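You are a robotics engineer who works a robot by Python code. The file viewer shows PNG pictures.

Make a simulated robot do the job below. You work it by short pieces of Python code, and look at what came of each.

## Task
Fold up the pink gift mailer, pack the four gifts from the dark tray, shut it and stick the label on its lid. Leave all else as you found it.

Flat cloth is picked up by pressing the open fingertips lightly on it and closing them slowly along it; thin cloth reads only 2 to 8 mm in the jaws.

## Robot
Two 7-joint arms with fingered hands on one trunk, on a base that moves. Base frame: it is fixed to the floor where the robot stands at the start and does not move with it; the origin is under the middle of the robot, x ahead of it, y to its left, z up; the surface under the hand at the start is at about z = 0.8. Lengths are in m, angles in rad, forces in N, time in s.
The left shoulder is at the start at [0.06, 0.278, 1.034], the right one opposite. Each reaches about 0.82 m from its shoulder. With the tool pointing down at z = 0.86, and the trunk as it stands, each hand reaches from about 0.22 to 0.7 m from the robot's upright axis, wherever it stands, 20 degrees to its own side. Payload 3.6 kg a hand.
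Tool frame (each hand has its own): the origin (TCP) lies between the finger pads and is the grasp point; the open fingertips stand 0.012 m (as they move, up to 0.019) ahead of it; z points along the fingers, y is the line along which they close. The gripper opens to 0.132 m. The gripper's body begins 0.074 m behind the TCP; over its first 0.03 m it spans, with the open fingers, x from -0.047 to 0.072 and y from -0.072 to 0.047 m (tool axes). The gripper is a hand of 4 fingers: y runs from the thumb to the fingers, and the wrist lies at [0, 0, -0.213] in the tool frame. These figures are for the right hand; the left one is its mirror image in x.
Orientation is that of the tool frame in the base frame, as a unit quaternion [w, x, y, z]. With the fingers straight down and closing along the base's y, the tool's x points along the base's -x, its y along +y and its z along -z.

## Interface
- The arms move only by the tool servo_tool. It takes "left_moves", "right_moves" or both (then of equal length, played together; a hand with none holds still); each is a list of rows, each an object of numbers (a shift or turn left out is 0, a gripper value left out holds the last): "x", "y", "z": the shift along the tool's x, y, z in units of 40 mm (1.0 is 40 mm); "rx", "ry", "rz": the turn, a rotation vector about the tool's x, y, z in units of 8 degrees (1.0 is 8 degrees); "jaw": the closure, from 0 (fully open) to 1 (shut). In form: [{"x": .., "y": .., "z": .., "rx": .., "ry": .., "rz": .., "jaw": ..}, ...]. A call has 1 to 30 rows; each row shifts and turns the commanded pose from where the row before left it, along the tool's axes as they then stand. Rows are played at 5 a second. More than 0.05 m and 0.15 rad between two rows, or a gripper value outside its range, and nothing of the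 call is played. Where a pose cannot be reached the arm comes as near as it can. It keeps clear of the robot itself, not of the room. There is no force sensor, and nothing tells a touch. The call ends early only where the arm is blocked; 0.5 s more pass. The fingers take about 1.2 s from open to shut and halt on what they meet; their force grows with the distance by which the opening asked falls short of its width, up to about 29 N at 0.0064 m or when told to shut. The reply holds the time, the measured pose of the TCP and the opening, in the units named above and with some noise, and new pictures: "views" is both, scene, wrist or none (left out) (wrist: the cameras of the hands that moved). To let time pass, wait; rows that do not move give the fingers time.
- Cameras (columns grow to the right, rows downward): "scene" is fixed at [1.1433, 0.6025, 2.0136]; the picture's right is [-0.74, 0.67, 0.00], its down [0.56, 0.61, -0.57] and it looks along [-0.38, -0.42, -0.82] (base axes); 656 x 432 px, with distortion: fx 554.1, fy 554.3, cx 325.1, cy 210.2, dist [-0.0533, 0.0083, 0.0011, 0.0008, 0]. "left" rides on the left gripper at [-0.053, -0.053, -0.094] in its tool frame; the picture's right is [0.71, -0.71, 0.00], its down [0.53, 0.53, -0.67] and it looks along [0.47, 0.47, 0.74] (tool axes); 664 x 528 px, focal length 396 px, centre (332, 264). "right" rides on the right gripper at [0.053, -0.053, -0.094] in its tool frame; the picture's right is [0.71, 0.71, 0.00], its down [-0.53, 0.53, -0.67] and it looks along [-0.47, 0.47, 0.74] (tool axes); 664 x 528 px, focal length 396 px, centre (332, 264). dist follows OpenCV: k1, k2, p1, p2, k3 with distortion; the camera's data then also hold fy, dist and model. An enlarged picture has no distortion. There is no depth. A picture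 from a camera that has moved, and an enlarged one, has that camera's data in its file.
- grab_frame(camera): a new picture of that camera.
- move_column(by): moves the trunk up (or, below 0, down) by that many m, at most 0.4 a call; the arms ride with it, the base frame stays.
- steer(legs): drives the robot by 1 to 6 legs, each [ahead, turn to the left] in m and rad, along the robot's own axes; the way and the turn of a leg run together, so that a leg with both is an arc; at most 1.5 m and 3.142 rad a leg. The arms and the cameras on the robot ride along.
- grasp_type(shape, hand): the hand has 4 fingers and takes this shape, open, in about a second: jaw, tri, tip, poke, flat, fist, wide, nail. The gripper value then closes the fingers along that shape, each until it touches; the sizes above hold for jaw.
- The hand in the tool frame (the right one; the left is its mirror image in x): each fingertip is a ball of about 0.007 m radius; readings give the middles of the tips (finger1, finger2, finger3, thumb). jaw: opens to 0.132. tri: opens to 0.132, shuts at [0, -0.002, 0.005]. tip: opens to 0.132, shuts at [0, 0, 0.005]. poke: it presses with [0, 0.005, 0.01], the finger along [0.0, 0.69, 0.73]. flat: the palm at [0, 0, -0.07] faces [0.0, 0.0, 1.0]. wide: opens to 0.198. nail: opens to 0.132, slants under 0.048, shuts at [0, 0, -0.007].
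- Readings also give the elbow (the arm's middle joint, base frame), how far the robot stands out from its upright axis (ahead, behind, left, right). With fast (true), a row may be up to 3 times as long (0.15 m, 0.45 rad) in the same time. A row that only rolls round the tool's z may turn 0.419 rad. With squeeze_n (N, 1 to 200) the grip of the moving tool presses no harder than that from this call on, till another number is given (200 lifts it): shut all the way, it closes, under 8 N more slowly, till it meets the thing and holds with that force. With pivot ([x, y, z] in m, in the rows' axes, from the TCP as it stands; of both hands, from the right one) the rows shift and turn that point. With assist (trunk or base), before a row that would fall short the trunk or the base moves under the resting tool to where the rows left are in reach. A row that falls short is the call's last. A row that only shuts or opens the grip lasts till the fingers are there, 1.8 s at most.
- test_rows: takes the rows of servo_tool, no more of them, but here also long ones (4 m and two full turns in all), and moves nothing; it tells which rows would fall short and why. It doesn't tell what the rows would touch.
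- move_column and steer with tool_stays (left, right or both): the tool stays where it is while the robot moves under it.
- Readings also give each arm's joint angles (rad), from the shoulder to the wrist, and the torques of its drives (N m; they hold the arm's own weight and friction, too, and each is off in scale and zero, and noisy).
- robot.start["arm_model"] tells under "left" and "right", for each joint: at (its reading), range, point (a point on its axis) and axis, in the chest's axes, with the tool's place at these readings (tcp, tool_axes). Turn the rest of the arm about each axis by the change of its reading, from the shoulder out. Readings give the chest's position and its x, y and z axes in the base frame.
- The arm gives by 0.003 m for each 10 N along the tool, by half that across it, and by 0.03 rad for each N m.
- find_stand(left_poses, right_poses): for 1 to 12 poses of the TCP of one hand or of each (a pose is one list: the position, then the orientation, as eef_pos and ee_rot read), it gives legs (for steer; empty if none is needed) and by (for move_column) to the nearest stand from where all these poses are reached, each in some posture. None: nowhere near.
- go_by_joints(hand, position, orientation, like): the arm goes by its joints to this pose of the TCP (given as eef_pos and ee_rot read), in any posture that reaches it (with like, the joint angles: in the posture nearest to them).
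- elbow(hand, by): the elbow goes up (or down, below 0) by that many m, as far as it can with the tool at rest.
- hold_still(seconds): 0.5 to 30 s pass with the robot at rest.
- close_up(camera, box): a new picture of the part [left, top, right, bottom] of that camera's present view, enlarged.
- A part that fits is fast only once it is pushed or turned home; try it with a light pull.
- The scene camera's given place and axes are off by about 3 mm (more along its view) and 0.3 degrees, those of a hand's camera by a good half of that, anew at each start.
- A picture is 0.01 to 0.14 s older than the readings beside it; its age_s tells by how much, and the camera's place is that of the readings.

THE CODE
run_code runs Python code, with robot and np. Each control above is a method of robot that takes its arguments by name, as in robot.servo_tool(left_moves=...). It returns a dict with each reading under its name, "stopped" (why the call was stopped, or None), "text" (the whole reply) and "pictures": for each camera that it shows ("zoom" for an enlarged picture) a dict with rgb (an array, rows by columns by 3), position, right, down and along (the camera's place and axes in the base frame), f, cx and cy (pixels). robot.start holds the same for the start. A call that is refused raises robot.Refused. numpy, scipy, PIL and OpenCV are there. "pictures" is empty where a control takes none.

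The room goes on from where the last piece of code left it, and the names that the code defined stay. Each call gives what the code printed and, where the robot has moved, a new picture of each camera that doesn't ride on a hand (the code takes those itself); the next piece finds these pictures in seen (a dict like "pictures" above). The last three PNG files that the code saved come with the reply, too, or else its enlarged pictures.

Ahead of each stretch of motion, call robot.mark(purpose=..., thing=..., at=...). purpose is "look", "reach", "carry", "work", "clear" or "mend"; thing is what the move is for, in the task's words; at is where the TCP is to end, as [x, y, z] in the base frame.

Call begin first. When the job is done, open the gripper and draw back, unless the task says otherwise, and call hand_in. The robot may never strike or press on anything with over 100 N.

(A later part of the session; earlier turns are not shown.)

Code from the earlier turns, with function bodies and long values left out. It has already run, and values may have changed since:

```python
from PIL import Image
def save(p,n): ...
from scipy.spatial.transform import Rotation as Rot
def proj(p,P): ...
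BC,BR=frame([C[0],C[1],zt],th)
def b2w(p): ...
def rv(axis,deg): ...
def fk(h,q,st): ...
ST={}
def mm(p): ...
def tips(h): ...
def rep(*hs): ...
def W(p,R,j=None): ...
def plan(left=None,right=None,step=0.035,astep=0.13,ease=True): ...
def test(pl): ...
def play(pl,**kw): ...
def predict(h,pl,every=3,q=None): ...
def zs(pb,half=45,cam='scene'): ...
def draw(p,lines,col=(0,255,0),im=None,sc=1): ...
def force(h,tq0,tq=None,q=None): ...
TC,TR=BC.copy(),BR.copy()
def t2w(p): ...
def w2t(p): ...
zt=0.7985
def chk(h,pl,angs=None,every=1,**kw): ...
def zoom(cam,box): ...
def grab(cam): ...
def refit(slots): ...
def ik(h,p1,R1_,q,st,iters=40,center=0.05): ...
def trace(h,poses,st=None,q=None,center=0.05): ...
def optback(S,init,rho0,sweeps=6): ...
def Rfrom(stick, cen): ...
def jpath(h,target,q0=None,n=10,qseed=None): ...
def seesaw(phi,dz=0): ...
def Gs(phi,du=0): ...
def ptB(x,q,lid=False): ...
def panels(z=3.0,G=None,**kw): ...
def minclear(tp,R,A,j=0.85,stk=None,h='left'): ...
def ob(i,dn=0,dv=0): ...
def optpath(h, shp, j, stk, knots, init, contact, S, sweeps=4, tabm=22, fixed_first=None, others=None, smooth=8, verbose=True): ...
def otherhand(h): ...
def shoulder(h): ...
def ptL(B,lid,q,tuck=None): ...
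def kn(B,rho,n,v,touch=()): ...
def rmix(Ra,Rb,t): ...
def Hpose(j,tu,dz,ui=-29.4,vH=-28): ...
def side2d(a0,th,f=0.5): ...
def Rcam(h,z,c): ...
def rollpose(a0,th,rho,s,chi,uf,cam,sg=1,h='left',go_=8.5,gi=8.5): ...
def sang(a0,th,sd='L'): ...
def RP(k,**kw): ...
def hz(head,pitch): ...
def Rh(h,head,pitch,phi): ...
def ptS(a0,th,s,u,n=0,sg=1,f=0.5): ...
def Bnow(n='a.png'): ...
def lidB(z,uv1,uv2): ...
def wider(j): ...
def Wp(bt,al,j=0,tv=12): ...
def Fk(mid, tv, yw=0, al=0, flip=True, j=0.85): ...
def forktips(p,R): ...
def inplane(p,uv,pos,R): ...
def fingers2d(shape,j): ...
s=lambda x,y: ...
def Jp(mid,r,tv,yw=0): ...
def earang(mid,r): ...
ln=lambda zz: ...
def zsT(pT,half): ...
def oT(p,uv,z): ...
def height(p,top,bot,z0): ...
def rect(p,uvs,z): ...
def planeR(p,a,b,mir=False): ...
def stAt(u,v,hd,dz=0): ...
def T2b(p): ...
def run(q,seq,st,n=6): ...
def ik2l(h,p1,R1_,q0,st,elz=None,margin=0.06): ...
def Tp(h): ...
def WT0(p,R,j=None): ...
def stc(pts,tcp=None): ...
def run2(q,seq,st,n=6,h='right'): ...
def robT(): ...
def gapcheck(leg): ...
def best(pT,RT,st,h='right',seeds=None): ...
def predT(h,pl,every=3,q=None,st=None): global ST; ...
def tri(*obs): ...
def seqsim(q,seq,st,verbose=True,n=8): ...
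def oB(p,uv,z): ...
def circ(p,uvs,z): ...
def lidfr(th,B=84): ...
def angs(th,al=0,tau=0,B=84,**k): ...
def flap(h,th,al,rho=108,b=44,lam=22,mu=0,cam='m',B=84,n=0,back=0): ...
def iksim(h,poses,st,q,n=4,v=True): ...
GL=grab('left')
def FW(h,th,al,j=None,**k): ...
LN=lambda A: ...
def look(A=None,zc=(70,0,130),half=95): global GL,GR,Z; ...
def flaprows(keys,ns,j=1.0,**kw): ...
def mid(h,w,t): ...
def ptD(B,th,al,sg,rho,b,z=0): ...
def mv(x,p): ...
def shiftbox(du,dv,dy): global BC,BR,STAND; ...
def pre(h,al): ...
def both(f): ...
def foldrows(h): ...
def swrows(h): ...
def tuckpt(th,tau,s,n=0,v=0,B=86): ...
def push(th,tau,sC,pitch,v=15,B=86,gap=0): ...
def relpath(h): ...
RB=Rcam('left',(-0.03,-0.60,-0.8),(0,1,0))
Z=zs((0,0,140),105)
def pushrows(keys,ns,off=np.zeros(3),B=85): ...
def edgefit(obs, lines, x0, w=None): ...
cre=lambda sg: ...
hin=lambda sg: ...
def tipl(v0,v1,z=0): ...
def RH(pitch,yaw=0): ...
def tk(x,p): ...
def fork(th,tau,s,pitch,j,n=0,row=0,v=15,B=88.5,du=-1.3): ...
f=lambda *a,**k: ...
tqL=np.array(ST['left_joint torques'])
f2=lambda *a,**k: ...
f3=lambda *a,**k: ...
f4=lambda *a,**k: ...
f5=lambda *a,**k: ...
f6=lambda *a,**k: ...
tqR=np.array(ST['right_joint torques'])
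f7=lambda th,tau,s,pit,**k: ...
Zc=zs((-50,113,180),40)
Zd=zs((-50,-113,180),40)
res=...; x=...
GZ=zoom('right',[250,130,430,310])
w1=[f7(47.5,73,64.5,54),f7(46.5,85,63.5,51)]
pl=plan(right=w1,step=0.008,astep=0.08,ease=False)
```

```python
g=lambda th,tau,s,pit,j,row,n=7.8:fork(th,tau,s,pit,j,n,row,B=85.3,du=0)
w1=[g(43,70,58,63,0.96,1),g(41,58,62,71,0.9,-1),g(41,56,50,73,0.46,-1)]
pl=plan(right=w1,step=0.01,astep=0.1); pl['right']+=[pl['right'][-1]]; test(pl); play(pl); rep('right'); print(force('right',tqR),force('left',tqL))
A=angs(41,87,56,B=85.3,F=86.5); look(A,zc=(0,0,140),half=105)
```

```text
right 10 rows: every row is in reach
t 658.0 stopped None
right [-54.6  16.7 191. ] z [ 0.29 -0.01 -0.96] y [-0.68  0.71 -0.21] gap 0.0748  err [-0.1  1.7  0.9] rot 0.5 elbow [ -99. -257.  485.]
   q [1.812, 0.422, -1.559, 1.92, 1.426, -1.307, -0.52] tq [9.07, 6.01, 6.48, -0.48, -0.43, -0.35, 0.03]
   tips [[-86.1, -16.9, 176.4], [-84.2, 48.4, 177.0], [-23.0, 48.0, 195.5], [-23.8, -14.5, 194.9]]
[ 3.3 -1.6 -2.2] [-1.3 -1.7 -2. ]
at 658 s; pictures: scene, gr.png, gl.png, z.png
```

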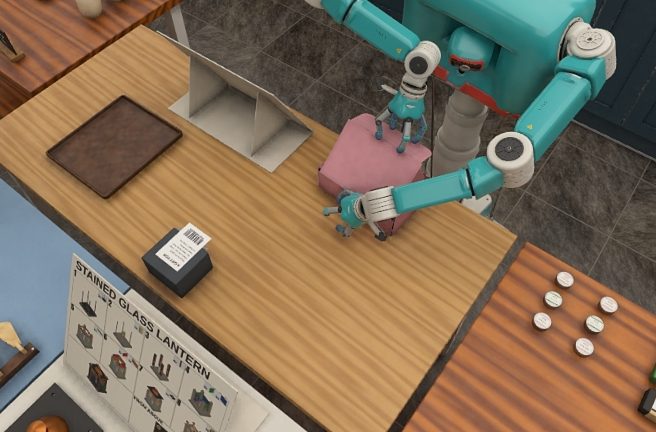

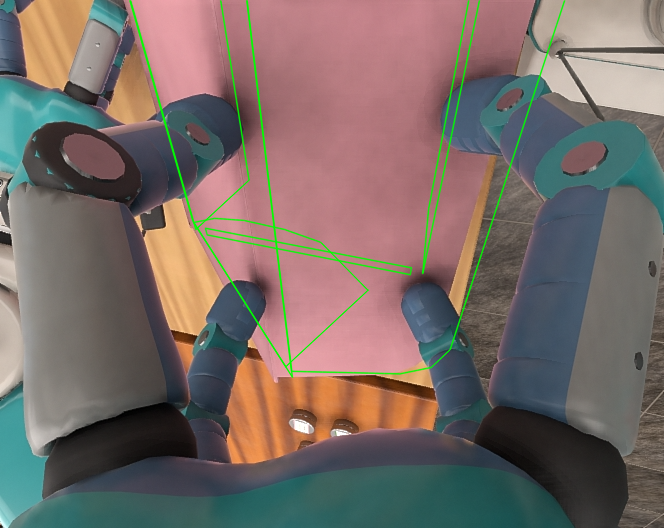

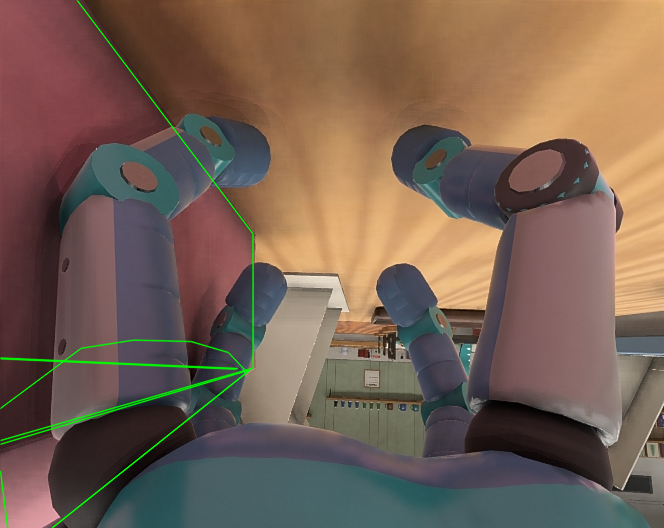

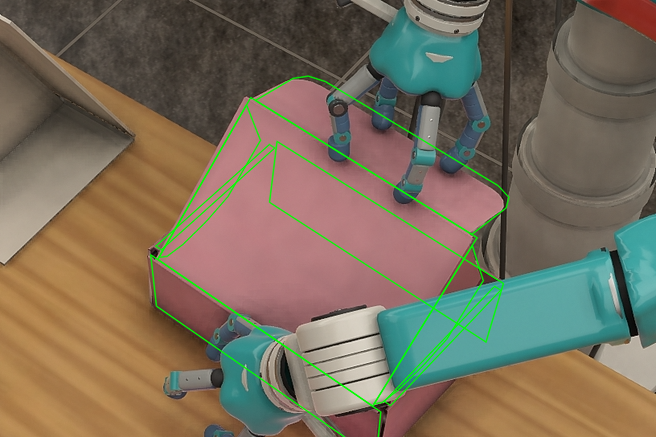

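```python
x,res=edgefit([(Z,(472,238),cre(1)),(Z,(245,97),cre(-1)),(Z,(160,253),hin(-1)),(Z,(150,302),lambda x:mv(x,(80,-124,1))),(GL,(251,234),lambda x:mv(x,(80,-122,1))),(GR,(277,382),cre(1))],[(Z,(320,86),tipl(-80,80)),(Z,(490,187),tipl(-80,80)),(GR,(535,0),tipl(-20,20,0)),(GR,(470,240),tipl(-20,20,0))],[0,0,0,85,44,60],w=[.3,.5,2,.2,0,0]); print(x,res)
print([tk(x,t) for t in tips('right')])
```

```text
[-1.7 -1.3 -0.1 85.3 43.7 65.6] [ 0.3 -2.4  0.6 -2.4 -3.4  3.6  2.8  0.7  1.  -0.4 -0.   0.5 -0.7  1.1
 -2.   2.7 -0.5 -0.7 -0.2  0.1 -0.   0. ]
[array([57.7, 11.4]), array([55.7, 11.3]), array([-8. ,  5.6]), array([-7. ,  5.4])]
at 658 s; pictures: none, as the robot has not moved
```

```python
def strad(th,tau,s,D=64,j=0.46,n=8.3,B=85,du=0.5,v=15):
    L=tuckpt(th,tau,s,n,v,B); H,r,nn=lidfr(th,B); c=H+155*r+[0,v,0]
    best=None
    for q in np.arange(-6,60,0.1):
        U=c-q*r-n*nn
        if best is None or abs(np.linalg.norm(U-L)-D)<best[0]: best=(abs(np.linalg.norm(U-L)-D),q,U)
    U=best[2]; e=(U-L)/np.linalg.norm(U-L); pit=np.degrees(np.arctan2(e[0],e[2])); R=RH(pit)
    return W((U+L)/2+[du,0,0]-5*R[:,2],R,j),pit,best[1]
ks=[(40,74,54),(35,88,51),(31,103,48)]
for k in ks+[(24,101,47),(21,99,47)]: w,pit,q=strad(*k); print(k,mm(w[0]),round(pit,1),round(q,1),'tip',tuckpt(k[0],k[1],72,1.5,0,85).round(1),'low',tuckpt(k[0],k[1],k[2],8.3,0,85).round(1))
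pl=plan(right=[strad(*k)[0] for k in ks+[(24,101,47),(21,99,47)]],step=0.012,astep=0.09); test(pl)
```

```text
(40, 74, 54) [-54.8  15.  174.5] 65.2 4.4 tip [-93.4   0.  140.8] low [-82.3   0.  156.5]
(35, 88, 51) [-53.5  15.  154.6] 57.9 14.8 tip [-85.6   0.  112.5] low [-78.4   0.  133.4]
(31, 103, 48) [-44.7  15.  138.1] 58.1 31.9 tip [-70.7   0.   92. ] low [-69.7   0.  116.9]
(24, 101, 47) [-51.3  15.  122.6] 52.9 31.8 tip [-73.4   0.   73.4] low [-74.4   0.   99.3]
(21, 99, 47) [-54.9  15.  115.9] 49.9 30.1 tip [-75.3   0.   65.6] low [-76.7   0.   91.5]
right 9 rows: every row is in reach
at 658 s; pictures: scene
```

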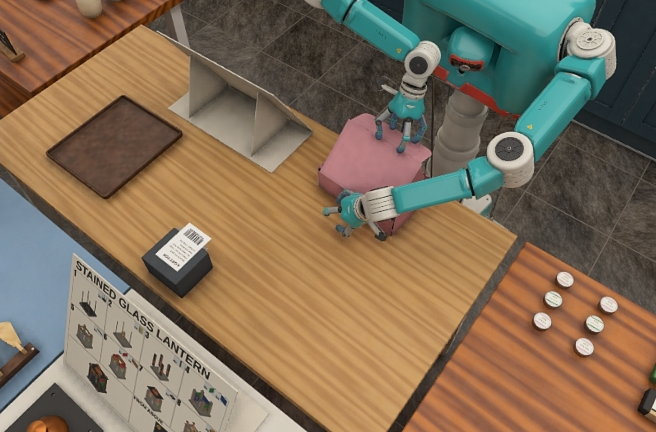

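```python
robot.mark(purpose='work',thing="tuck the flap inside the mailer's front wall and shut the lid",at=list(map(float,b2w([-0.07,0.015,0.095]))))
pl=plan(right=[strad(*k)[0] for k in ks],step=0.009,astep=0.08,ease=False); play(pl); rep('right'); print(force('right',tqR),force('left',tqL))
A=angs(31,87,103,B=85,F=86.5); look(A,zc=(0,0,120),half=105)
Image.fromarray(draw(GR,LN(A),sc=1.5)).save('gr.png')
```

```text
t 659.9 stopped None
right [-46.2  15.4 137.6] z [ 0.52 -0.   -0.86] y [-0.6   0.71 -0.37] gap 0.0711  err [-1.5  0.4 -0.5] rot 0.7 elbow [ -95. -233.  455.]
   q [1.768, 0.314, -1.73, 2.0, 1.025, -1.333, -0.22] tq [9.22, 5.75, 5.06, -1.39, -0.82, -0.79, 0.01]
   tips [[-70.2, -15.8, 115.6], [-68.0, 46.0, 116.8], [-17.7, 44.6, 148.3], [-17.5, -13.6, 147.5]]
[ 7.2 -1.3 -4.9] [-1.8 -1.6 -1.8]
at 660 s; pictures: scene, gl.png, z.png, gr.png
```

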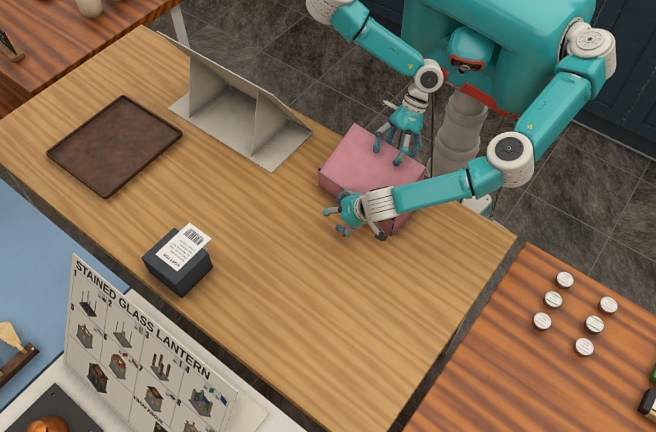

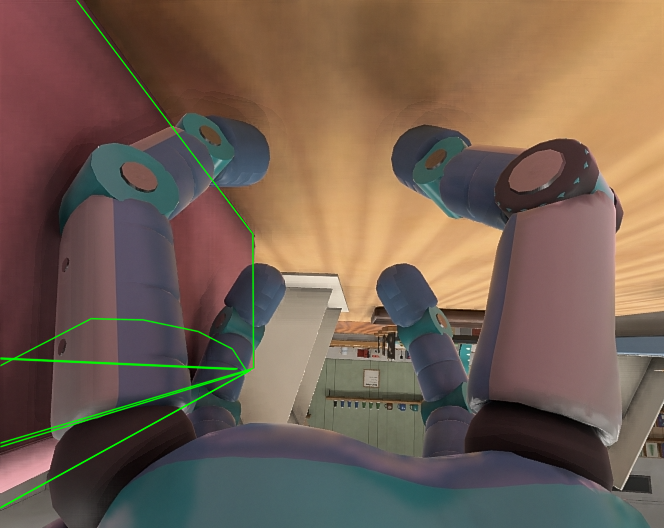

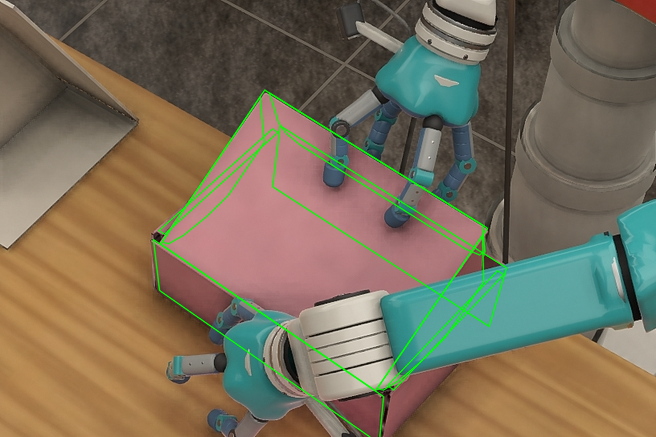

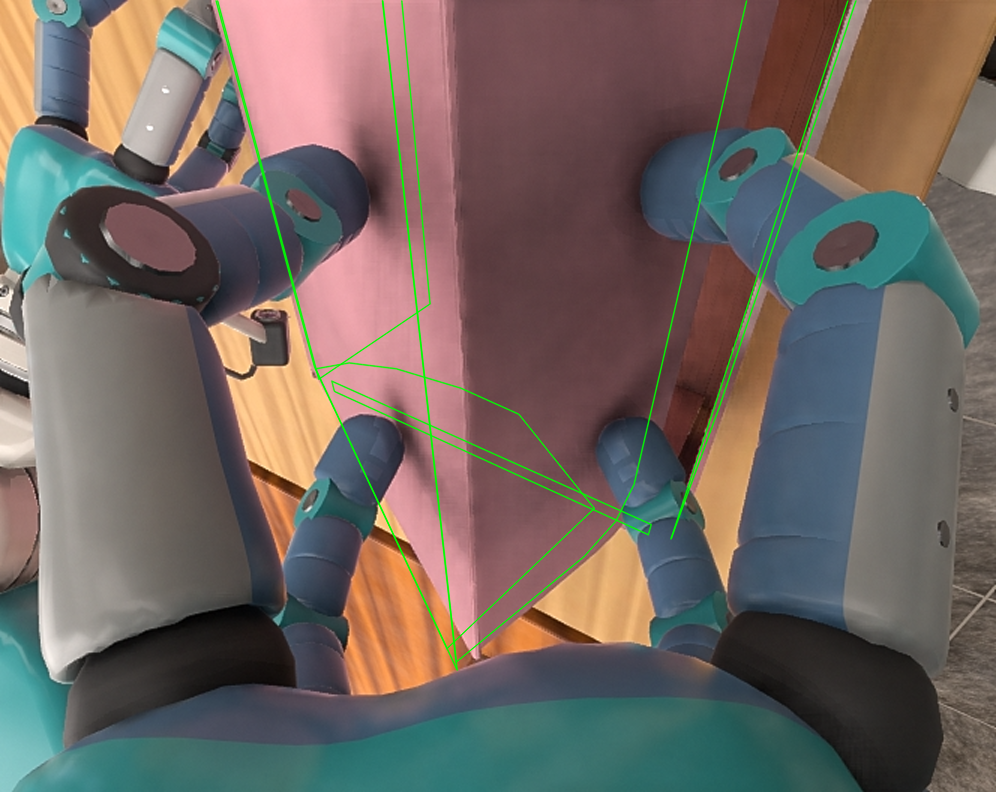

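```python
def onlid(th,q,pit,j=0.46,D=62,n=8.3,B=85,du=0.5,v=15):
    H,r,nn=lidfr(th,B); U=H+(155-q)*r-n*nn+[du,v,0]; a=np.radians(pit); e=np.array([np.sin(a),0,np.cos(a)]); R=RH(pit)
    return W(U-e*D/2-5*R[:,2],R,j)
w1=[strad(26,102,47)[0],strad(22.5,100,47)[0],onlid(19,30,62),onlid(14,29,76),onlid(9,28,86)]
pl=plan(right=w1,step=0.008,astep=0.1); test(pl); chk('right',pl,lambda t:angs(30-21*t,87,100-12*t,B=85,F=85),thr=1,skip=())
play(pl); rep('right'); print(force('right',tqR),force('left',tqL))
A=angs(9,87,88,B=85,F=84); look(A,zc=(0,0,90),half=95)
```

```text
right 11 rows: every row is in reach
0 [-46.  15. 135.] {'lid:f3d': 0.4, 'lid:f2d': 0.4, 'lid:f2T': -3.3, 'lid:f3T': -3.3, 'tuck:f0d': 0.3, 'tuck:f1T': -4.9, 'tuck:f0T': -4.9, 'tuck:f1d': 0.3}
1 [-49.  15. 128.] {'lid:f3d': -1.7, 'lid:f2d': -1.7, 'lid:f2T': -5.3, 'lid:f3T': -5.3, 'tuck:f0d': -0.5, 'tuck:f1T': -5.7, 'tuck:f0T': -5.7, 'tuck:f1d': -0.5}
2 [-52.  15. 122.] {'lid:f3d': -3.5, 'lid:f2d': -3.5, 'lid:f2T': -7.1, 'lid:f3T': -7.1, 'tuck:f0d': -0.7, 'tuck:f1T': -6.0, 'tuck:f0T': -6.0, 'tuck:f1d': -0.7}
3 [-55.  15. 119.] {'lid:f3d': -2.9, 'lid:f2d': -2.9, 'lid:f2T': -6.8, 'lid:f3T': -6.8, 'tuck:f1T': -2.7, 'tuck:f0T': -2.7}
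4 [-58.  15. 119.] {'lid:f3d': -1.1, 'lid:f2d': -1.1, 'lid:f2T': -5.6, 'lid:f3T': -5.6}
5 [-60.  15. 118.] {'lid:f3d': 0.3, 'lid:f2d': 0.3, 'lid:f2T': -4.6, 'lid:f3T': -4.6}
6 [-62.  15. 117.] {'lid:f3T': -4.0, 'lid:f2T': -4.0}
7 [-65.  15. 116.] {'lid:f3T': -3.4, 'lid:f2T': -3.4}
8 [-67.  15. 114.] {'lid:f3T': -4.3, 'lid:f2T': -4.3}
9 [-68.  15. 112.] {'lid:f3T': -3.5, 'lid:f2T': -3.5}
10 [-69.  15. 111.] {'lid:f3T': -0.8, 'lid:f2T': -0.8}
t 662.6 stopped None
right [-69.6  16.4 111.3] z [ 0.07  0.   -1.  ] y [-0.7   0.71 -0.04] gap 0.071  err [-0.6  1.4  0.2] rot 0.5 elbow [ -90. -255.  428.]
   q [1.646, 0.36, -1.628, 1.775, 1.501, -1.211, -0.663] tq [8.91, 2.94, 6.22, 0.66, 0.43, -0.4, -0.03]
   tips [[-99.8, -13.0, 104.4], [-99.3, 46.8, 104.2], [-40.7, 44.7, 108.1], [-40.9, -13.3, 107.8]]
[-2.  -1.6 -2.6] [ 0.2 -0.5 -0.5]
at 663 s; pictures: scene, gr.png, gl.png, z.png
```

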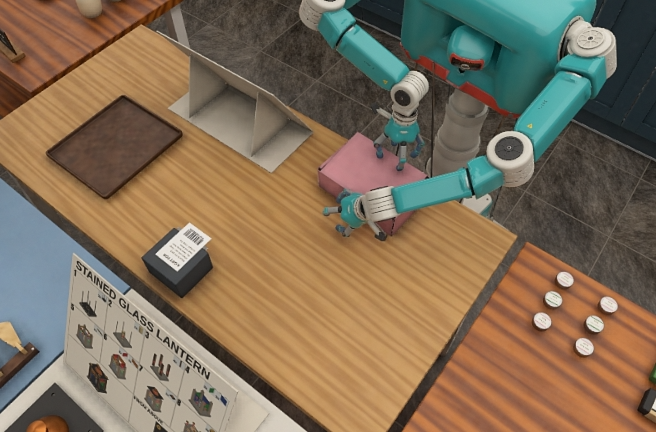

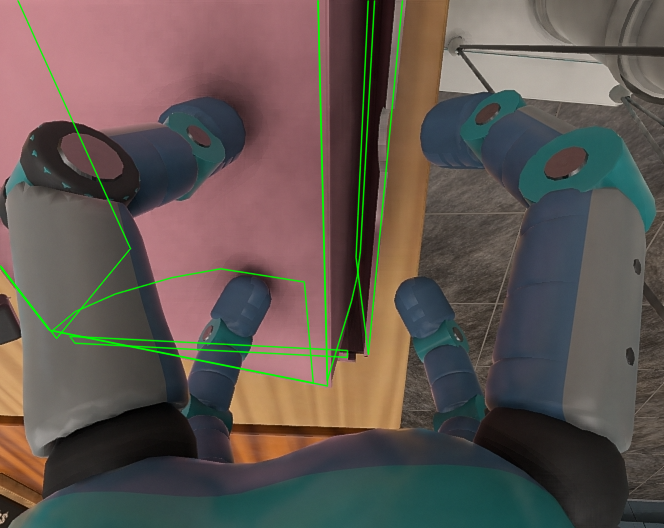

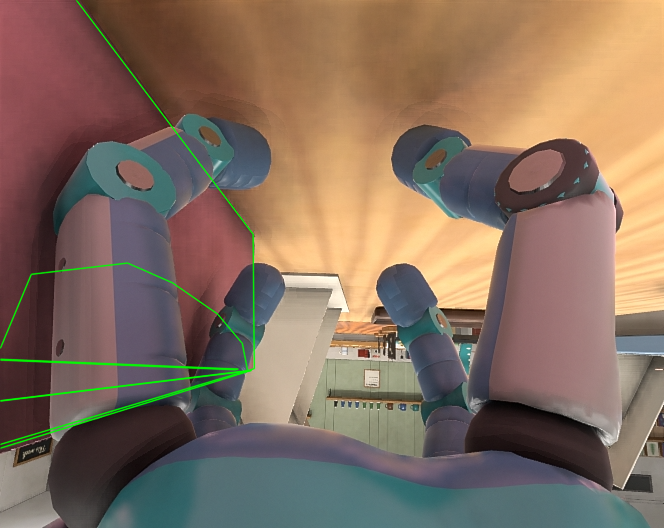

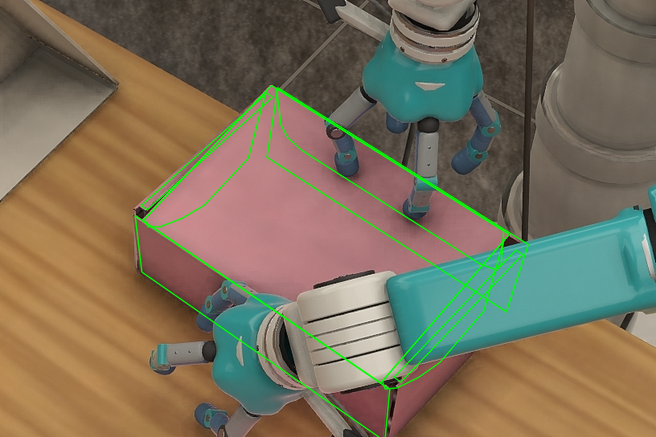

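```python
tq1=np.array(ST['right_joint torques'])
pl=plan(right=[onlid(4,27,88),onlid(0,27,89),onlid(-1.5,27,89)],step=0.006,ease=False); play(pl); rep('right'); print(force('right',tq1),force('right',tqR))
A=angs(-1,87,84,B=85,F=84); look(A,zc=(0,0,80),half=85)
```

```text
t 664.0 stopped None
right [-71.9  16.4  91.2] z [ 0.02  0.   -1.  ] y [-0.7   0.71 -0.01] gap 0.0704  err [1.  1.4 1.6] rot 0.4 elbow [ -92. -253.  410.]
   q [1.599, 0.333, -1.644, 1.724, 1.51, -1.201, -0.703] tq [9.51, 3.51, 5.92, 0.98, 0.11, 0.19, 0.04]
   tips [[-102.3, -13.0, 85.9], [-102.0, 46.8, 85.4], [-43.2, 44.8, 86.4], [-43.4, -13.2, 86.4]]
[ 1.3  1.8 -1.1] [-0.8  0.2 -3.6]
at 664 s; pictures: scene, gr.png, gl.png, z.png
```

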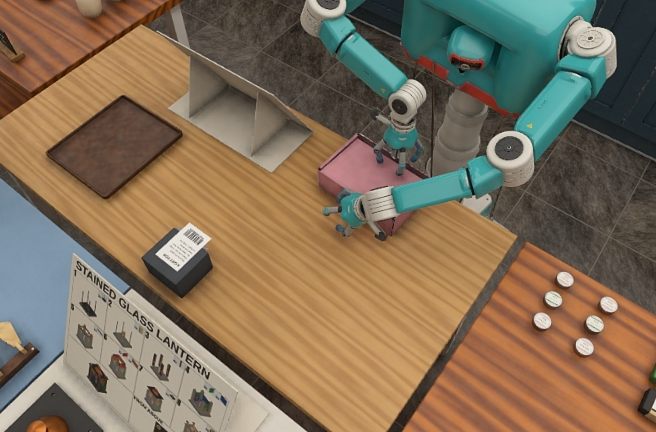

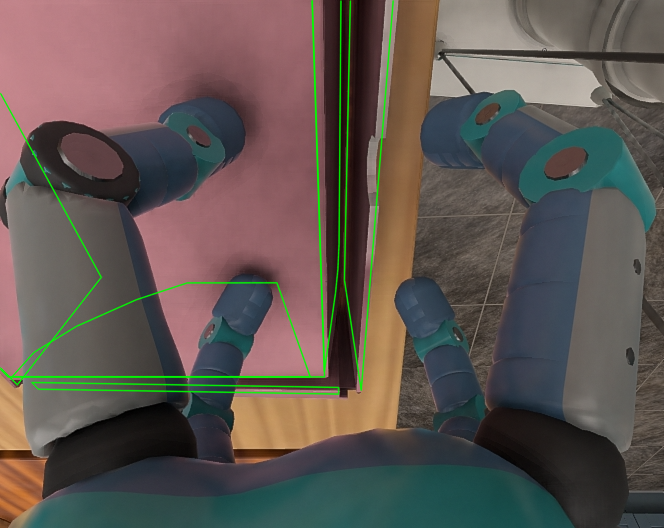

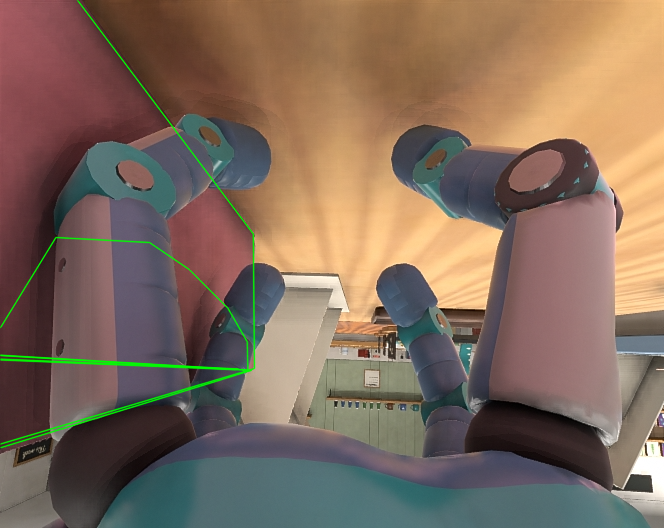

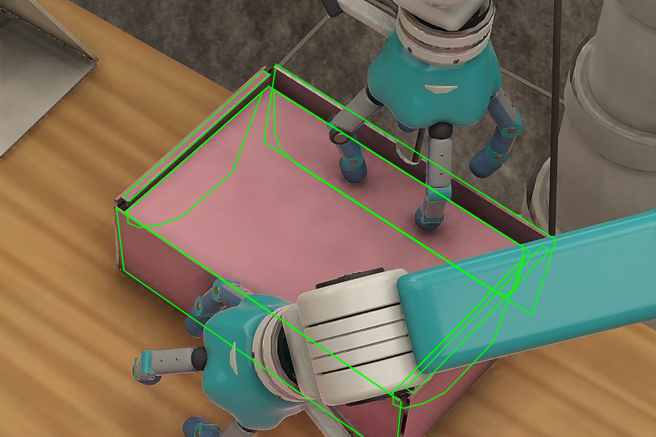

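```python
ZD=zoom('scene',[130,210,230,305]); save(ZD,'z.png')
ZD2=zoom('scene',[170,215,220,260]); save(ZD2,'z1.png')
```

```text
at 664 s; pictures: z.png, z1.png
```

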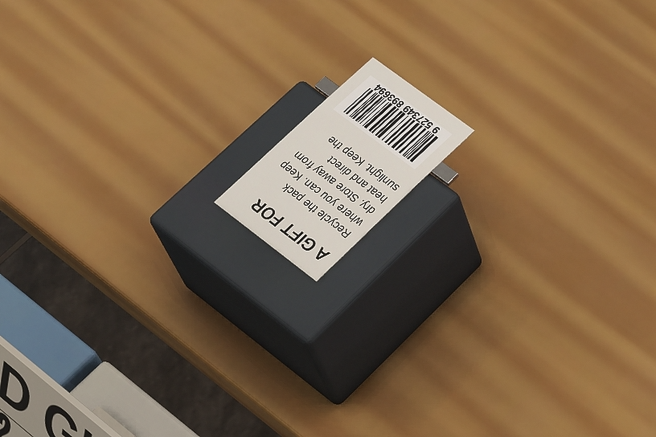

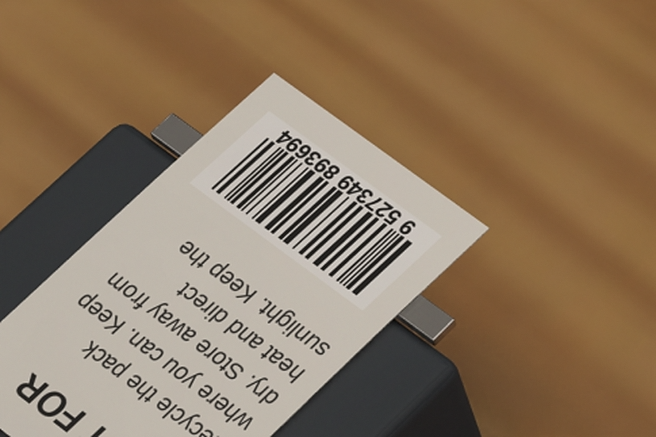

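```python
print(height(ZD,(313,340),(338,403),zt), height(ZD,(459,195),(482,262),zt), height(ZD,(150,220),(185,283),zt))
for z in (66,70,74):
    print(z,rect(ZD,[(373,57),(475,131),(317,281),(214,202)],z),[oT(ZD,uv,z)[:2].tolist() for uv in [(373,57),(475,131),(317,281),(214,202)]])
    print('  bar',[oT(ZD2,uv,z)[:2].tolist() for uv in [(172,114),(455,320),(152,133),(436,339)]],'body',[oT(ZD,uv,z-1)[:2].tolist() for uv in [(302,82),(459,195),(313,340),(150,220)]])
```

```text
(np.float64(69.75), np.float64(5.3)) (np.float64(72.25), np.float64(0.2)) (np.float64(68.75), np.float64(0.0))
66 (array([ 349. , -331.4]), array([ 76.8, 114.1,  76.5, 114.6]), array([ 9.040e+01,  1.000e-01, -8.930e+01, -1.798e+02])) [[292.1, -369.9], [291.6, -293.1], [405.7, -293.0], [406.7, -369.5]]
  bar [[317.0, -381.2], [315.9, -281.3], [324.2, -380.9], [322.7, -281.1]] body [[326.7, -388.9], [324.5, -272.5], [430.0, -270.5], [434.3, -388.2]]
70 (array([ 350.2, -329. ]), array([ 76.5, 113.8,  76.3, 114.2]), array([ 9.040e+01,  1.000e-01, -8.930e+01, -1.798e+02])) [[293.4, -367.3], [292.9, -290.8], [406.7, -290.7], [407.6, -367.0]]
  bar [[318.3, -378.6], [317.1, -279.0], [325.4, -378.4], [323.9, -278.9]] body [[327.9, -386.3], [325.7, -270.3], [430.9, -268.3], [435.1, -385.6]]
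74 (array([ 351.3, -326.5]), array([ 76.3, 113.3,  75.9, 113.8]), array([  90.4,    0. ,  -89.2, -179.8])) [[294.8, -364.8], [294.3, -288.5], [407.6, -288.5], [408.6, -364.4]]
  bar [[319.5, -376.0], [318.4, -276.8], [326.6, -375.8], [325.1, -276.6]] body [[329.1, -383.7], [326.9, -268.1], [431.7, -266.1], [436.0, -383.0]]
at 664 s; pictures: none, as the robot has not moved
```

```python
def RL(pitch,yaw=0):
    a=np.radians(pitch); Z_=rv([0,0,1],yaw); return Rcam('left',Z_@np.array([np.cos(a),0,-np.sin(a)]),Z_@np.array([0,1,0]))
def simT(h,q,seq,st,n=5):
    p,R,_,_=fk(h,q,st)
    for name,pT,R1T in seq:
        p1,R1_=t2w(pT),TR@R1T; worst=1e9; em=0
        for t in np.linspace(0,1,n+1)[1:]:
            q,e,pts=ik2l(h,p+(p1-p)*t,rmix(R,R1_,t),q,st,margin=0.03); worst=min(worst,stc(pts)); em=max(em,e)
        p,R=p1,R1_; print(' ',name,q.round(2),'err %.0f'%em,'elbow',w2t(pts[3]).round(),'wrist',w2t(pts[5]).round(),'stand %.0f'%worst)
    return q
def simsteer(h,q,pT,RT,a,b,n=8):
    for t in np.linspace(0,1,n+1):
        st=stAt(*(np.array(a)+(np.array(b)-np.array(a))*t)); q,e,pts=ik2l(h,t2w(pT),TR@RT,q,st,margin=0.03)
    print('  steer',q.round(2),round(e,1),'elbow',w2t(pts[3]).round()); return q,st
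q=np.array(ST['left_joint angles']); a=robT()
hold=((90,-70,190),RL(45,-20))
q=simT('left',q,[('up',(35,-60,130),TR.T@BR@RB),('hold',*hold)],ST)
for b in ((-469,-89,-65),(-470,-120,-52)):
    print(b); q1,st=simsteer('left',q,*hold,a,b)
    q1=simT('left',q1,[('mid',(215,-230,130),RL(25,-8)),('pre',(255,-328,82),RL(12)),('pinch',(302,-328,72),RL(12)),('peel',(364,-328,165),RL(55)),('mid',(230,-220,200),RL(35,-8)),('hold2',(60,-110,190),RL(25))],st)
    q1,st=simsteer('left',q1,(60,-110,190),RL(25),b,(-505,-120,0))
    q1=simT('left',q1,[('over',(-130,-92,150),RL(25)),('lay',(-150,-92,98),RL(30))],st)
```

```text
up [ 1.38  0.58 -1.44  1.1   2.13 -0.92 -1.75] err 0 elbow [-150.  268.  369.] wrist [ 48.  67. 300.] stand 390
  hold [ 1.71  0.55 -1.78  1.49  0.92 -0.83 -0.87] err 0 elbow [-148.  227.  459.] wrist [-52. -18. 340.] stand 341
(-469, -89, -65)
  steer [ 2.03  2.54 -2.54  2.48  0.47 -1.09 -0.93] 74.3 elbow [-21. 243. 403.]
  mid [ 1.59  1.31 -2.42  2.08  0.35 -1.48  0.31] err 0 elbow [100. -72. 467.] wrist [  24. -203.  220.] stand 163
  pre [ 1.35  0.87 -2.27  1.42  0.55 -1.52  0.29] err 0 elbow [  59. -180.  374.] wrist [  47. -328.  126.] stand 125
  pinch [ 1.3   0.86 -2.27  1.23  0.54 -1.37  0.25] err 0 elbow [  61. -174.  359.] wrist [  94. -328.  116.] stand 131
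  peel [ 1.47  1.22 -1.93  1.03  1.4  -0.95 -0.92] err 0 elbow [  96. -102.  446.] wrist [ 242. -328.  339.] stand 160
  mid [ 1.55  1.69 -2.02  2.17  0.54 -1.35 -0.2 ] err 0 elbow [ 98.  39. 487.] wrist [  57. -196.  322.] stand 186
  hold2 [ 1.65  0.94 -2.54  2.48  0.85 -1.93  0.95] err 57 elbow [  59. -177.  458.] wrist [-121. -161.  232.] stand 183
  steer [ 1.82  0.3  -1.98  1.68  0.55 -1.3  -0.1 ] 0.0 elbow [-158.  110.  467.]
  over [ 1.71  0.14 -1.97  2.17  0.53 -1.91  0.22] err 0 elbow [-161.   71.  416.] wrist [-323.  -92.  240.] stand 274
  lay [ 1.61  0.08 -2.03  2.11  0.51 -1.87  0.25] err 0 elbow [-165.   66.  379.] wrist [-334.  -92.  204.] stand 349
(-470, -120, -52)
  steer [ 2.02  2.08 -2.54  2.48  0.47 -1.03 -0.66] 48.2 elbow [ -9. 232. 472.]
  mid [ 1.65  1.05 -2.39  1.94  0.4  -1.38  0.26] err 0 elbow [ 71. -60. 467.] wrist [  24. -203.  220.] stand 163
  pre [ 1.4   0.61 -2.27  1.23  0.56 -1.42  0.2 ] err 0 elbow [  27. -159.  361.] wrist [  47. -328.  126.] stand 123
  pinch [ 1.33  0.59 -2.27  1.    0.55 -1.25  0.14] err 0 elbow [  24. -155.  338.] wrist [  94. -328.  116.] stand 129
  peel [ 1.44  0.84 -1.76  0.66  1.43 -0.99 -1.16] err 0 elbow [  56. -116.  407.] wrist [ 242. -328.  339.] stand 155
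  mid [ 1.54  1.42 -1.9   2.03  0.57 -1.31 -0.28] err 0 elbow [ 78.  49. 475.] wrist [  57. -196.  322.] stand 186
  hold2 [ 1.8   0.84 -2.54  2.48  0.76 -1.84  0.8 ] err 34 elbow [  41. -122.  494.] wrist [-122. -142.  256.] stand 185
  steer [ 1.81  0.31 -1.98  1.68  0.54 -1.3  -0.11] 0.0 elbow [-157.  111.  466.]
  over [ 1.7   0.14 -1.97  2.17  0.53 -1.91  0.21] err 0 elbow [-161.   72.  415.] wrist [-323.  -92.  240.] stand 274
  lay [ 1.6   0.08 -2.03  2.11  0.5  -1.87  0.24] err 0 elbow [-165.   67.  377.] wrist [-334.  -92.  204.] stand 349
at 664 s; pictures: none, as the robot has not moved
```

```python
for hold in (((135,-160,140),RL(18,-15)),((120,-130,150),RL(22,-10))):
  q=simT('left',np.array(ST['left_joint angles']),[('up',(50,-70,120),rmix(TR.T@BR@RB,hold[1],0.3)),('hold',*hold)],ST)
  for b in ((-462,-150,-44),):
    print(b); q1,st=simsteer('left',q,*hold,a,b)
    q1=simT('left',q1,[('mid',(215,-270,110),RL(15,-5)),('pre',(255,-328,82),RL(12)),('pinch',(302,-328,72),RL(12)),('peel',(348,-328,155),RL(42)),('mid',(230,-250,180),RL(28,-5)),('hold2',(140,-150,170),RL(20))],st)
    q1,st=simsteer('left',q1,(140,-150,170),RL(20),b,(-490,-175,0))
    q1=simT('left',q1,[('over',(-120,-92,150),RL(25)),('lay',(-145,-92,98),RL(30))],st)
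```

```text
up [ 1.52  0.62 -1.7   1.39  1.55 -0.53 -1.2 ] err 0 elbow [-147.  266.  409.] wrist [-14.  37. 293.] stand 383
  hold [ 1.43  0.11 -1.74  0.96  0.13 -0.91 -0.42] err 0 elbow [-171.  126.  336.] wrist [ -61. -108.  206.] stand 242
(-462, -150, -44)
  steer [ 1.21  1.24 -1.99  2.3  -0.13 -1.73 -0.02] 0.0 elbow [ 68.  71. 394.]
  mid [ 1.23  0.88 -1.82  1.69  0.12 -1.62 -0.07] err 0 elbow [ 62. -35. 350.] wrist [  10. -252.  165.] stand 129
  pre [ 1.19  0.6  -1.78  1.17  0.17 -1.48 -0.11] err 0 elbow [  29. -103.  307.] wrist [  47. -328.  126.] stand 124
  pinch [ 1.17  0.55 -1.78  0.92  0.17 -1.28 -0.13] err 0 elbow [  20. -112.  294.] wrist [  94. -328.  116.] stand 133
  peel [ 1.36  0.76 -1.53  0.91  0.84 -1.06 -0.83] err 0 elbow [ 52. -87. 379.] wrist [ 190. -328.  297.] stand 165
  mid [ 1.31  1.13 -1.62  1.88  0.39 -1.48 -0.33] err 0 elbow [ 73.  24. 408.] wrist [  43. -234.  280.] stand 138
  hold2 [ 1.17  1.22 -1.73  2.31  0.16 -1.92 -0.07] err 0 elbow [ 69.  65. 388.] wrist [ -60. -150.  243.] stand 143
  steer [ 1.41  0.36 -1.63  1.43  0.16 -1.27 -0.48] 0.0 elbow [-141.  105.  353.]
  over [ 1.63  0.28 -2.04  2.33  0.39 -1.98  0.21] err 0 elbow [-137.   67.  406.] wrist [-313.  -92.  240.] stand 220
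  lay [ 1.53  0.21 -2.09  2.27  0.37 -1.95  0.25] err 0 elbow [-142.   59.  365.] wrist [-329.  -92.  204.] stand 346
  up [ 1.51  0.61 -1.67  1.38  1.55 -0.59 -1.2 ] err 0 elbow [-147.  264.  405.] wrist [-12.  32. 296.] stand 381
  hold [ 1.51  0.2  -1.78  1.16  0.29 -1.05 -0.41] err 0 elbow [-159.  146.  365.] wrist [-74. -96. 230.] stand 255
(-462, -150, -44)
  steer [ 1.32  1.27 -2.09  2.41  0.   -1.78  0.07] 0.0 elbow [ 68.  72. 418.]
  mid [ 1.3   0.86 -1.93  1.69  0.18 -1.6   0.01] err 0 elbow [ 62. -49. 365.] wrist [  10. -252.  165.] stand 129
  pre [ 1.24  0.59 -1.88  1.17  0.24 -1.47 -0.05] err 0 elbow [  29. -112.  318.] wrist [  47. -328.  126.] stand 124
  pinch [ 1.21  0.54 -1.88  0.92  0.24 -1.27 -0.09] err 0 elbow [  19. -119.  303.] wrist [  94. -328.  116.] stand 133
  peel [ 1.39  0.76 -1.63  0.91  0.9  -1.03 -0.8 ] err 0 elbow [ 52. -90. 388.] wrist [ 190. -328.  297.] stand 163
  mid [ 1.38  1.13 -1.72  1.88  0.42 -1.45 -0.27] err 0 elbow [ 72.  17. 422.] wrist [  43. -234.  280.] stand 138
  hold2 [ 1.28  1.2  -1.86  2.3   0.21 -1.91  0.01] err 0 elbow [ 71.  51. 405.] wrist [ -60. -150.  243.] stand 143
  steer [ 1.43  0.36 -1.65  1.43  0.17 -1.26 -0.46] 0.0 elbow [-140.  103.  358.]
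  over [ 1.63  0.28 -2.04  2.33  0.39 -1.98  0.21] err 0 elbow [-137.   67.  406.] wrist [-313.  -92.  240.] stand 220
  lay [ 1.53  0.21 -2.09  2.27  0.37 -1.95  0.25] err 0 elbow [-142.   59.  365.] wrist [-329.  -92.  204.] stand 346
at 664 s; pictures: none, as the robot has not moved
```

```python
import inspect
rep(); print(robT()); print(Tp('left')[0],Tp('right')[0])
S=grab('scene'); save(S,'s.png')
Z=zs((0,0,60),90); save(Z,'z.png')
c=proj(S,t2w((350,-328,70)))[0]; print(c)
ZD3=zoom('scene',[c[0]-55,c[1]-36,c[0]+55,c[1]+36]); save(ZD3,'zd.png')
print(robot.start['text'][:3000])
```

```text
t 664.0 stopped None
left [129.2  -8.9  34.4] z [-0.04 -0.6  -0.8 ] y [-0.7  -0.56  0.45] gap 0.0532  err [ 0.7 -0.9 -1.6] rot 0.6 elbow [-72. 294. 308.]
   q [1.258, 0.339, -1.456, 0.827, 2.11, -0.848, -1.881] tq [13.72, 4.07, 4.93, -0.24, 0.32, 0.15, -0.04]
   tips [[105.6, 7.5, 17.6], [106.7, -32.0, 44.3], [153.0, -31.6, 43.7], [152.0, 6.8, 15.2]]
right [-71.9  16.4  91.2] z [ 0.02  0.   -1.  ] y [-0.7   0.71 -0.01] gap 0.0704  err [1.  1.4 1.6] rot 0.4 elbow [ -92. -253.  410.]
   q [1.599, 0.333, -1.644, 1.724, 1.51, -1.201, -0.703] tq [9.51, 3.51, 5.92, 0.98, 0.11, 0.19, 0.04]
   tips [[-102.3, -13.0, 85.9], [-102.0, 46.8, 85.4], [-43.2, 44.8, 86.4], [-43.4, -13.2, 86.4]]
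(np.float64(-530.5), np.float64(-40.4), np.float64(-6.6))
[  21.4 -105.2   34.4] [-178.2  -70.1   91.2]
[183.8110825  246.13729532]
time: 0.0
left_eef_pos: [0.4004, 0.2775, 0.9492]
left_ee_rot: [-0.001, 0.001, 1.0, 0.0]
left_finger_gap: 0.1322
left_shape: jaw
left_fingertips: [[-0.0728, 0.0003, 0.0055], [0.0003, 0.0732, 0.0053], [0.0727, 0.0, 0.0048], [0.0, -0.0728, 0.0057]]
left_joint angles: [1.279, 1.176, -0.627, 2.042, -1.358, 1.979, -0.394]
left_joint torques: [9.9, 6.28, 6.08, -0.87, 0.07, -0.02, -0.02]
left_elbow: [0.2722, 0.5049, 1.0443]
right_eef_pos: [0.4765, -0.0804, 0.9888]
right_ee_rot: [-0.001, -0.001, 1.0, 0.0]
right_finger_gap: 0.1319
right_shape: jaw
right_fingertips: [[0.0724, 0.0001, 0.0048], [0.0005, 0.0721, 0.0049], [-0.0722, -0.0003, 0.0056], [0.0, -0.0727, 0.0048]]
right_joint angles: [1.674, 0.571, -0.848, 1.468, 1.613, -2.011, -0.304]
right_joint torques: [11.6, 4.5, 7.03, 0.46, -0.02, -0.03, 0.03]
right_elbow: [0.3696, -0.3219, 1.0786]
trunk travel left (down, up): [-0.3, 0.376]
robot x, y, heading: [-0.0004, -0.0002, -0.003]
stands out: [0.557, 0.25, 0.581, 0.393]
chest position: [0.0215, 0.0005, 1.0237]
chest axes: [[0.9953, 0.0, -0.0964], [0.0, 1.0, 0.0], [0.0964, 0.0, 0.9953]]
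at 664 s; pictures: s.png, z.png, zd.png
```

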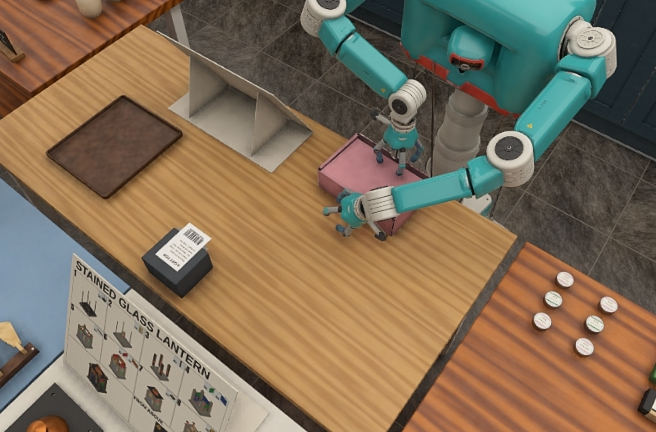

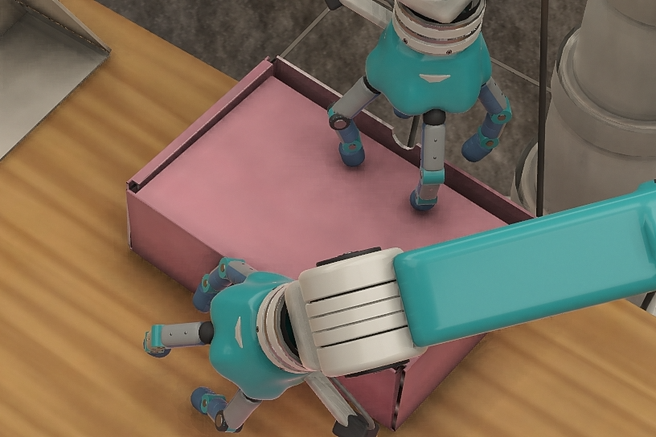

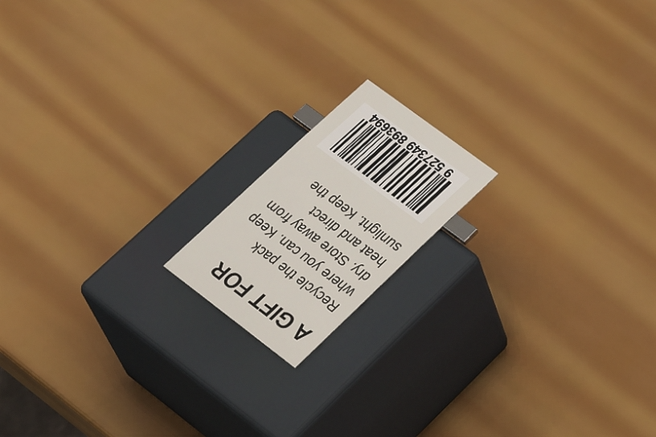

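```python
pR,RR=Tp('right'); pL,RLc=Tp('left')
u0,v0,h0=robT()
a=np.radians(h0-20); park=np.array([u0+385*np.cos(a),v0+385*np.sin(a),215]); print(park)
Rpark=rv([0,0,1],-15)@RR
wr=[WT0(pR+[0,0,35],RR,0.46),WT0(pR+[-5,-50,95],rv([0,0,1],-5)@RR,0.46),WT0(park,Rpark,0.46)]
wl=[WT0(pL+[14,5,35],RLc,0.6),WT0((55,-80,120),rmix(RLc,RL(18,-15),0.45),0.65),WT0((135,-160,140),RL(18,-15),0.7)]
pl=plan(left=wl,right=wr); test(pl)
for h in pl:
    try: print(h,predict(h,pl[h]))
    except Exception as e: print(e)
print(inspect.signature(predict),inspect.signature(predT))
print(RLc.round(2)); print(RL(18,-15).round(2))
print(np.degrees(Rot.from_matrix(RLc.T@RL(18,-15)).magnitude()))
```

```text
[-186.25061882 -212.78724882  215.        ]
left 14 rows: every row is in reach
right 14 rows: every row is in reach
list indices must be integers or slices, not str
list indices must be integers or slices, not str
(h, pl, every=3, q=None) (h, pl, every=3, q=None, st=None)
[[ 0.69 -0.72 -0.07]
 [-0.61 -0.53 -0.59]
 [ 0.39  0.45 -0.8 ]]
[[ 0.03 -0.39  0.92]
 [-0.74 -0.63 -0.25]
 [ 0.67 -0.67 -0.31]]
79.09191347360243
at 664 s; pictures: scene
```

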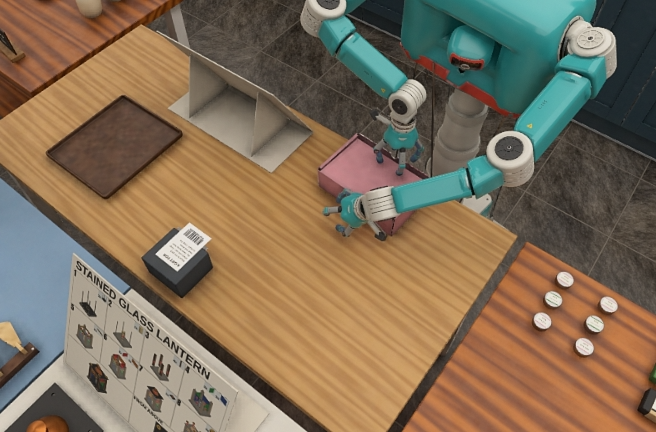

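```python
predT('left',pl); predT('right',pl)
robot.mark(purpose='reach',thing='label',at=[float(x) for x in t2w((135,-160,140))])
r=play(pl); rep(); print(Tp('left')[0],Tp('right')[0])
Z=zs((0,0,60),75); save(Z,'z.png')
GR=grab('right'); save(GR,'gr.png'); GL=grab('left'); save(GL,'gl.png')
```

```text
0 [  27. -102.   50.] elbow [-159.  210.  317.] q [ 1.28  0.36 -1.45  0.85  2.11 -0.86 -1.86] err 0 stand 384 tcp-stand 293
3 [ 44. -91.  92.] elbow [-146.  242.  381.] q [ 1.46  0.52 -1.67  1.21  1.84 -0.57 -1.48] err 0 stand 374 tcp-stand 299
6 [ 58. -83. 120.] elbow [-146.  226.  446.] q [ 1.68  0.52 -1.97  1.47  0.96 -0.44 -0.52] err 0 stand 361 tcp-stand 306
9 [  96. -121.  129.] elbow [-148.  180.  406.] q [ 1.6   0.35 -1.89  1.33  0.51 -0.74 -0.32] err 0 stand 302 tcp-stand 289
12 [ 130. -156.  138.] elbow [-167.  120.  365.] q [ 1.54  0.12 -1.93  1.02  0.27 -0.88 -0.27] err 0 stand 249 tcp-stand 281
13 [ 135. -160.  139.] elbow [-172.  111.  358.] q [ 1.53  0.08 -1.94  0.95  0.24 -0.89 -0.27] err 0 stand 242 tcp-stand 280
0 [-179.  -71.   97.] elbow [-208. -340.  413.] q [ 1.61  0.34 -1.64  1.73  1.52 -1.21 -0.71] err 0 stand 212 tcp-stand 283
3 [-180.  -84.  142.] elbow [-211. -359.  443.] q [ 1.67  0.43 -1.58  1.81  1.6  -1.26 -0.69] err 0 stand 229 tcp-stand 275
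6 [-183. -117.  181.] elbow [-221. -394.  469.] q [ 1.71  0.57 -1.53  1.92  1.66 -1.3  -0.66] err 0 stand 247 tcp-stand 251
9 [-185. -164.  199.] elbow [-239. -439.  483.] q [ 1.71  0.73 -1.53  2.02  1.69 -1.31 -0.63] err 0 stand 254 tcp-stand 213
12 [-186. -207.  212.] elbow [-261. -478.  492.] q [ 1.71  0.87 -1.52  2.1   1.71 -1.32 -0.63] err 0 stand 258 tcp-stand 180
13 [-186. -213.  214.] elbow [-265. -483.  494.] q [ 1.71  0.89 -1.52  2.1   1.72 -1.32 -0.63] err 0 stand 258 tcp-stand 176
t 667.3 stopped None
left [246.4 -59.4 136.4] z [ 0.93 -0.21 -0.31] y [-0.37 -0.64 -0.67] gap 0.0401  err [ 1.1 -1.3 -3.6] rot 0.4 elbow [-75. 201. 347.]
   q [1.485, 0.089, -1.862, 0.939, 0.19, -0.881, -0.333] tq [13.65, 5.29, 4.03, -1.67, -0.29, -0.22, 0.0]
   tips [[248.6, -41.8, 117.0], [241.7, -77.2, 117.3], [253.1, -80.6, 152.9], [261.2, -43.7, 153.2]]
right [ -71.8 -126.8  214.7] z [ 0.02 -0.   -1.  ] y [-0.49  0.87 -0.01] gap 0.0709  err [ 1.1 -0.3 -0.3] rot 0.2 elbow [-137. -401.  499.]
   q [1.714, 0.895, -1.522, 2.101, 1.723, -1.319, -0.634] tq [9.73, 3.1, 6.92, -0.69, -0.04, -0.05, 0.02]
   tips [[-108.9, -147.3, 209.4], [-92.9, -89.7, 209.0], [-34.9, -105.5, 209.4], [-52.0, -162.9, 209.8]]
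[ 136.  -161.4  136.4] [-185.2 -213.2  214.7]
at 667 s; pictures: scene, z.png, gr.png, gl.png
```

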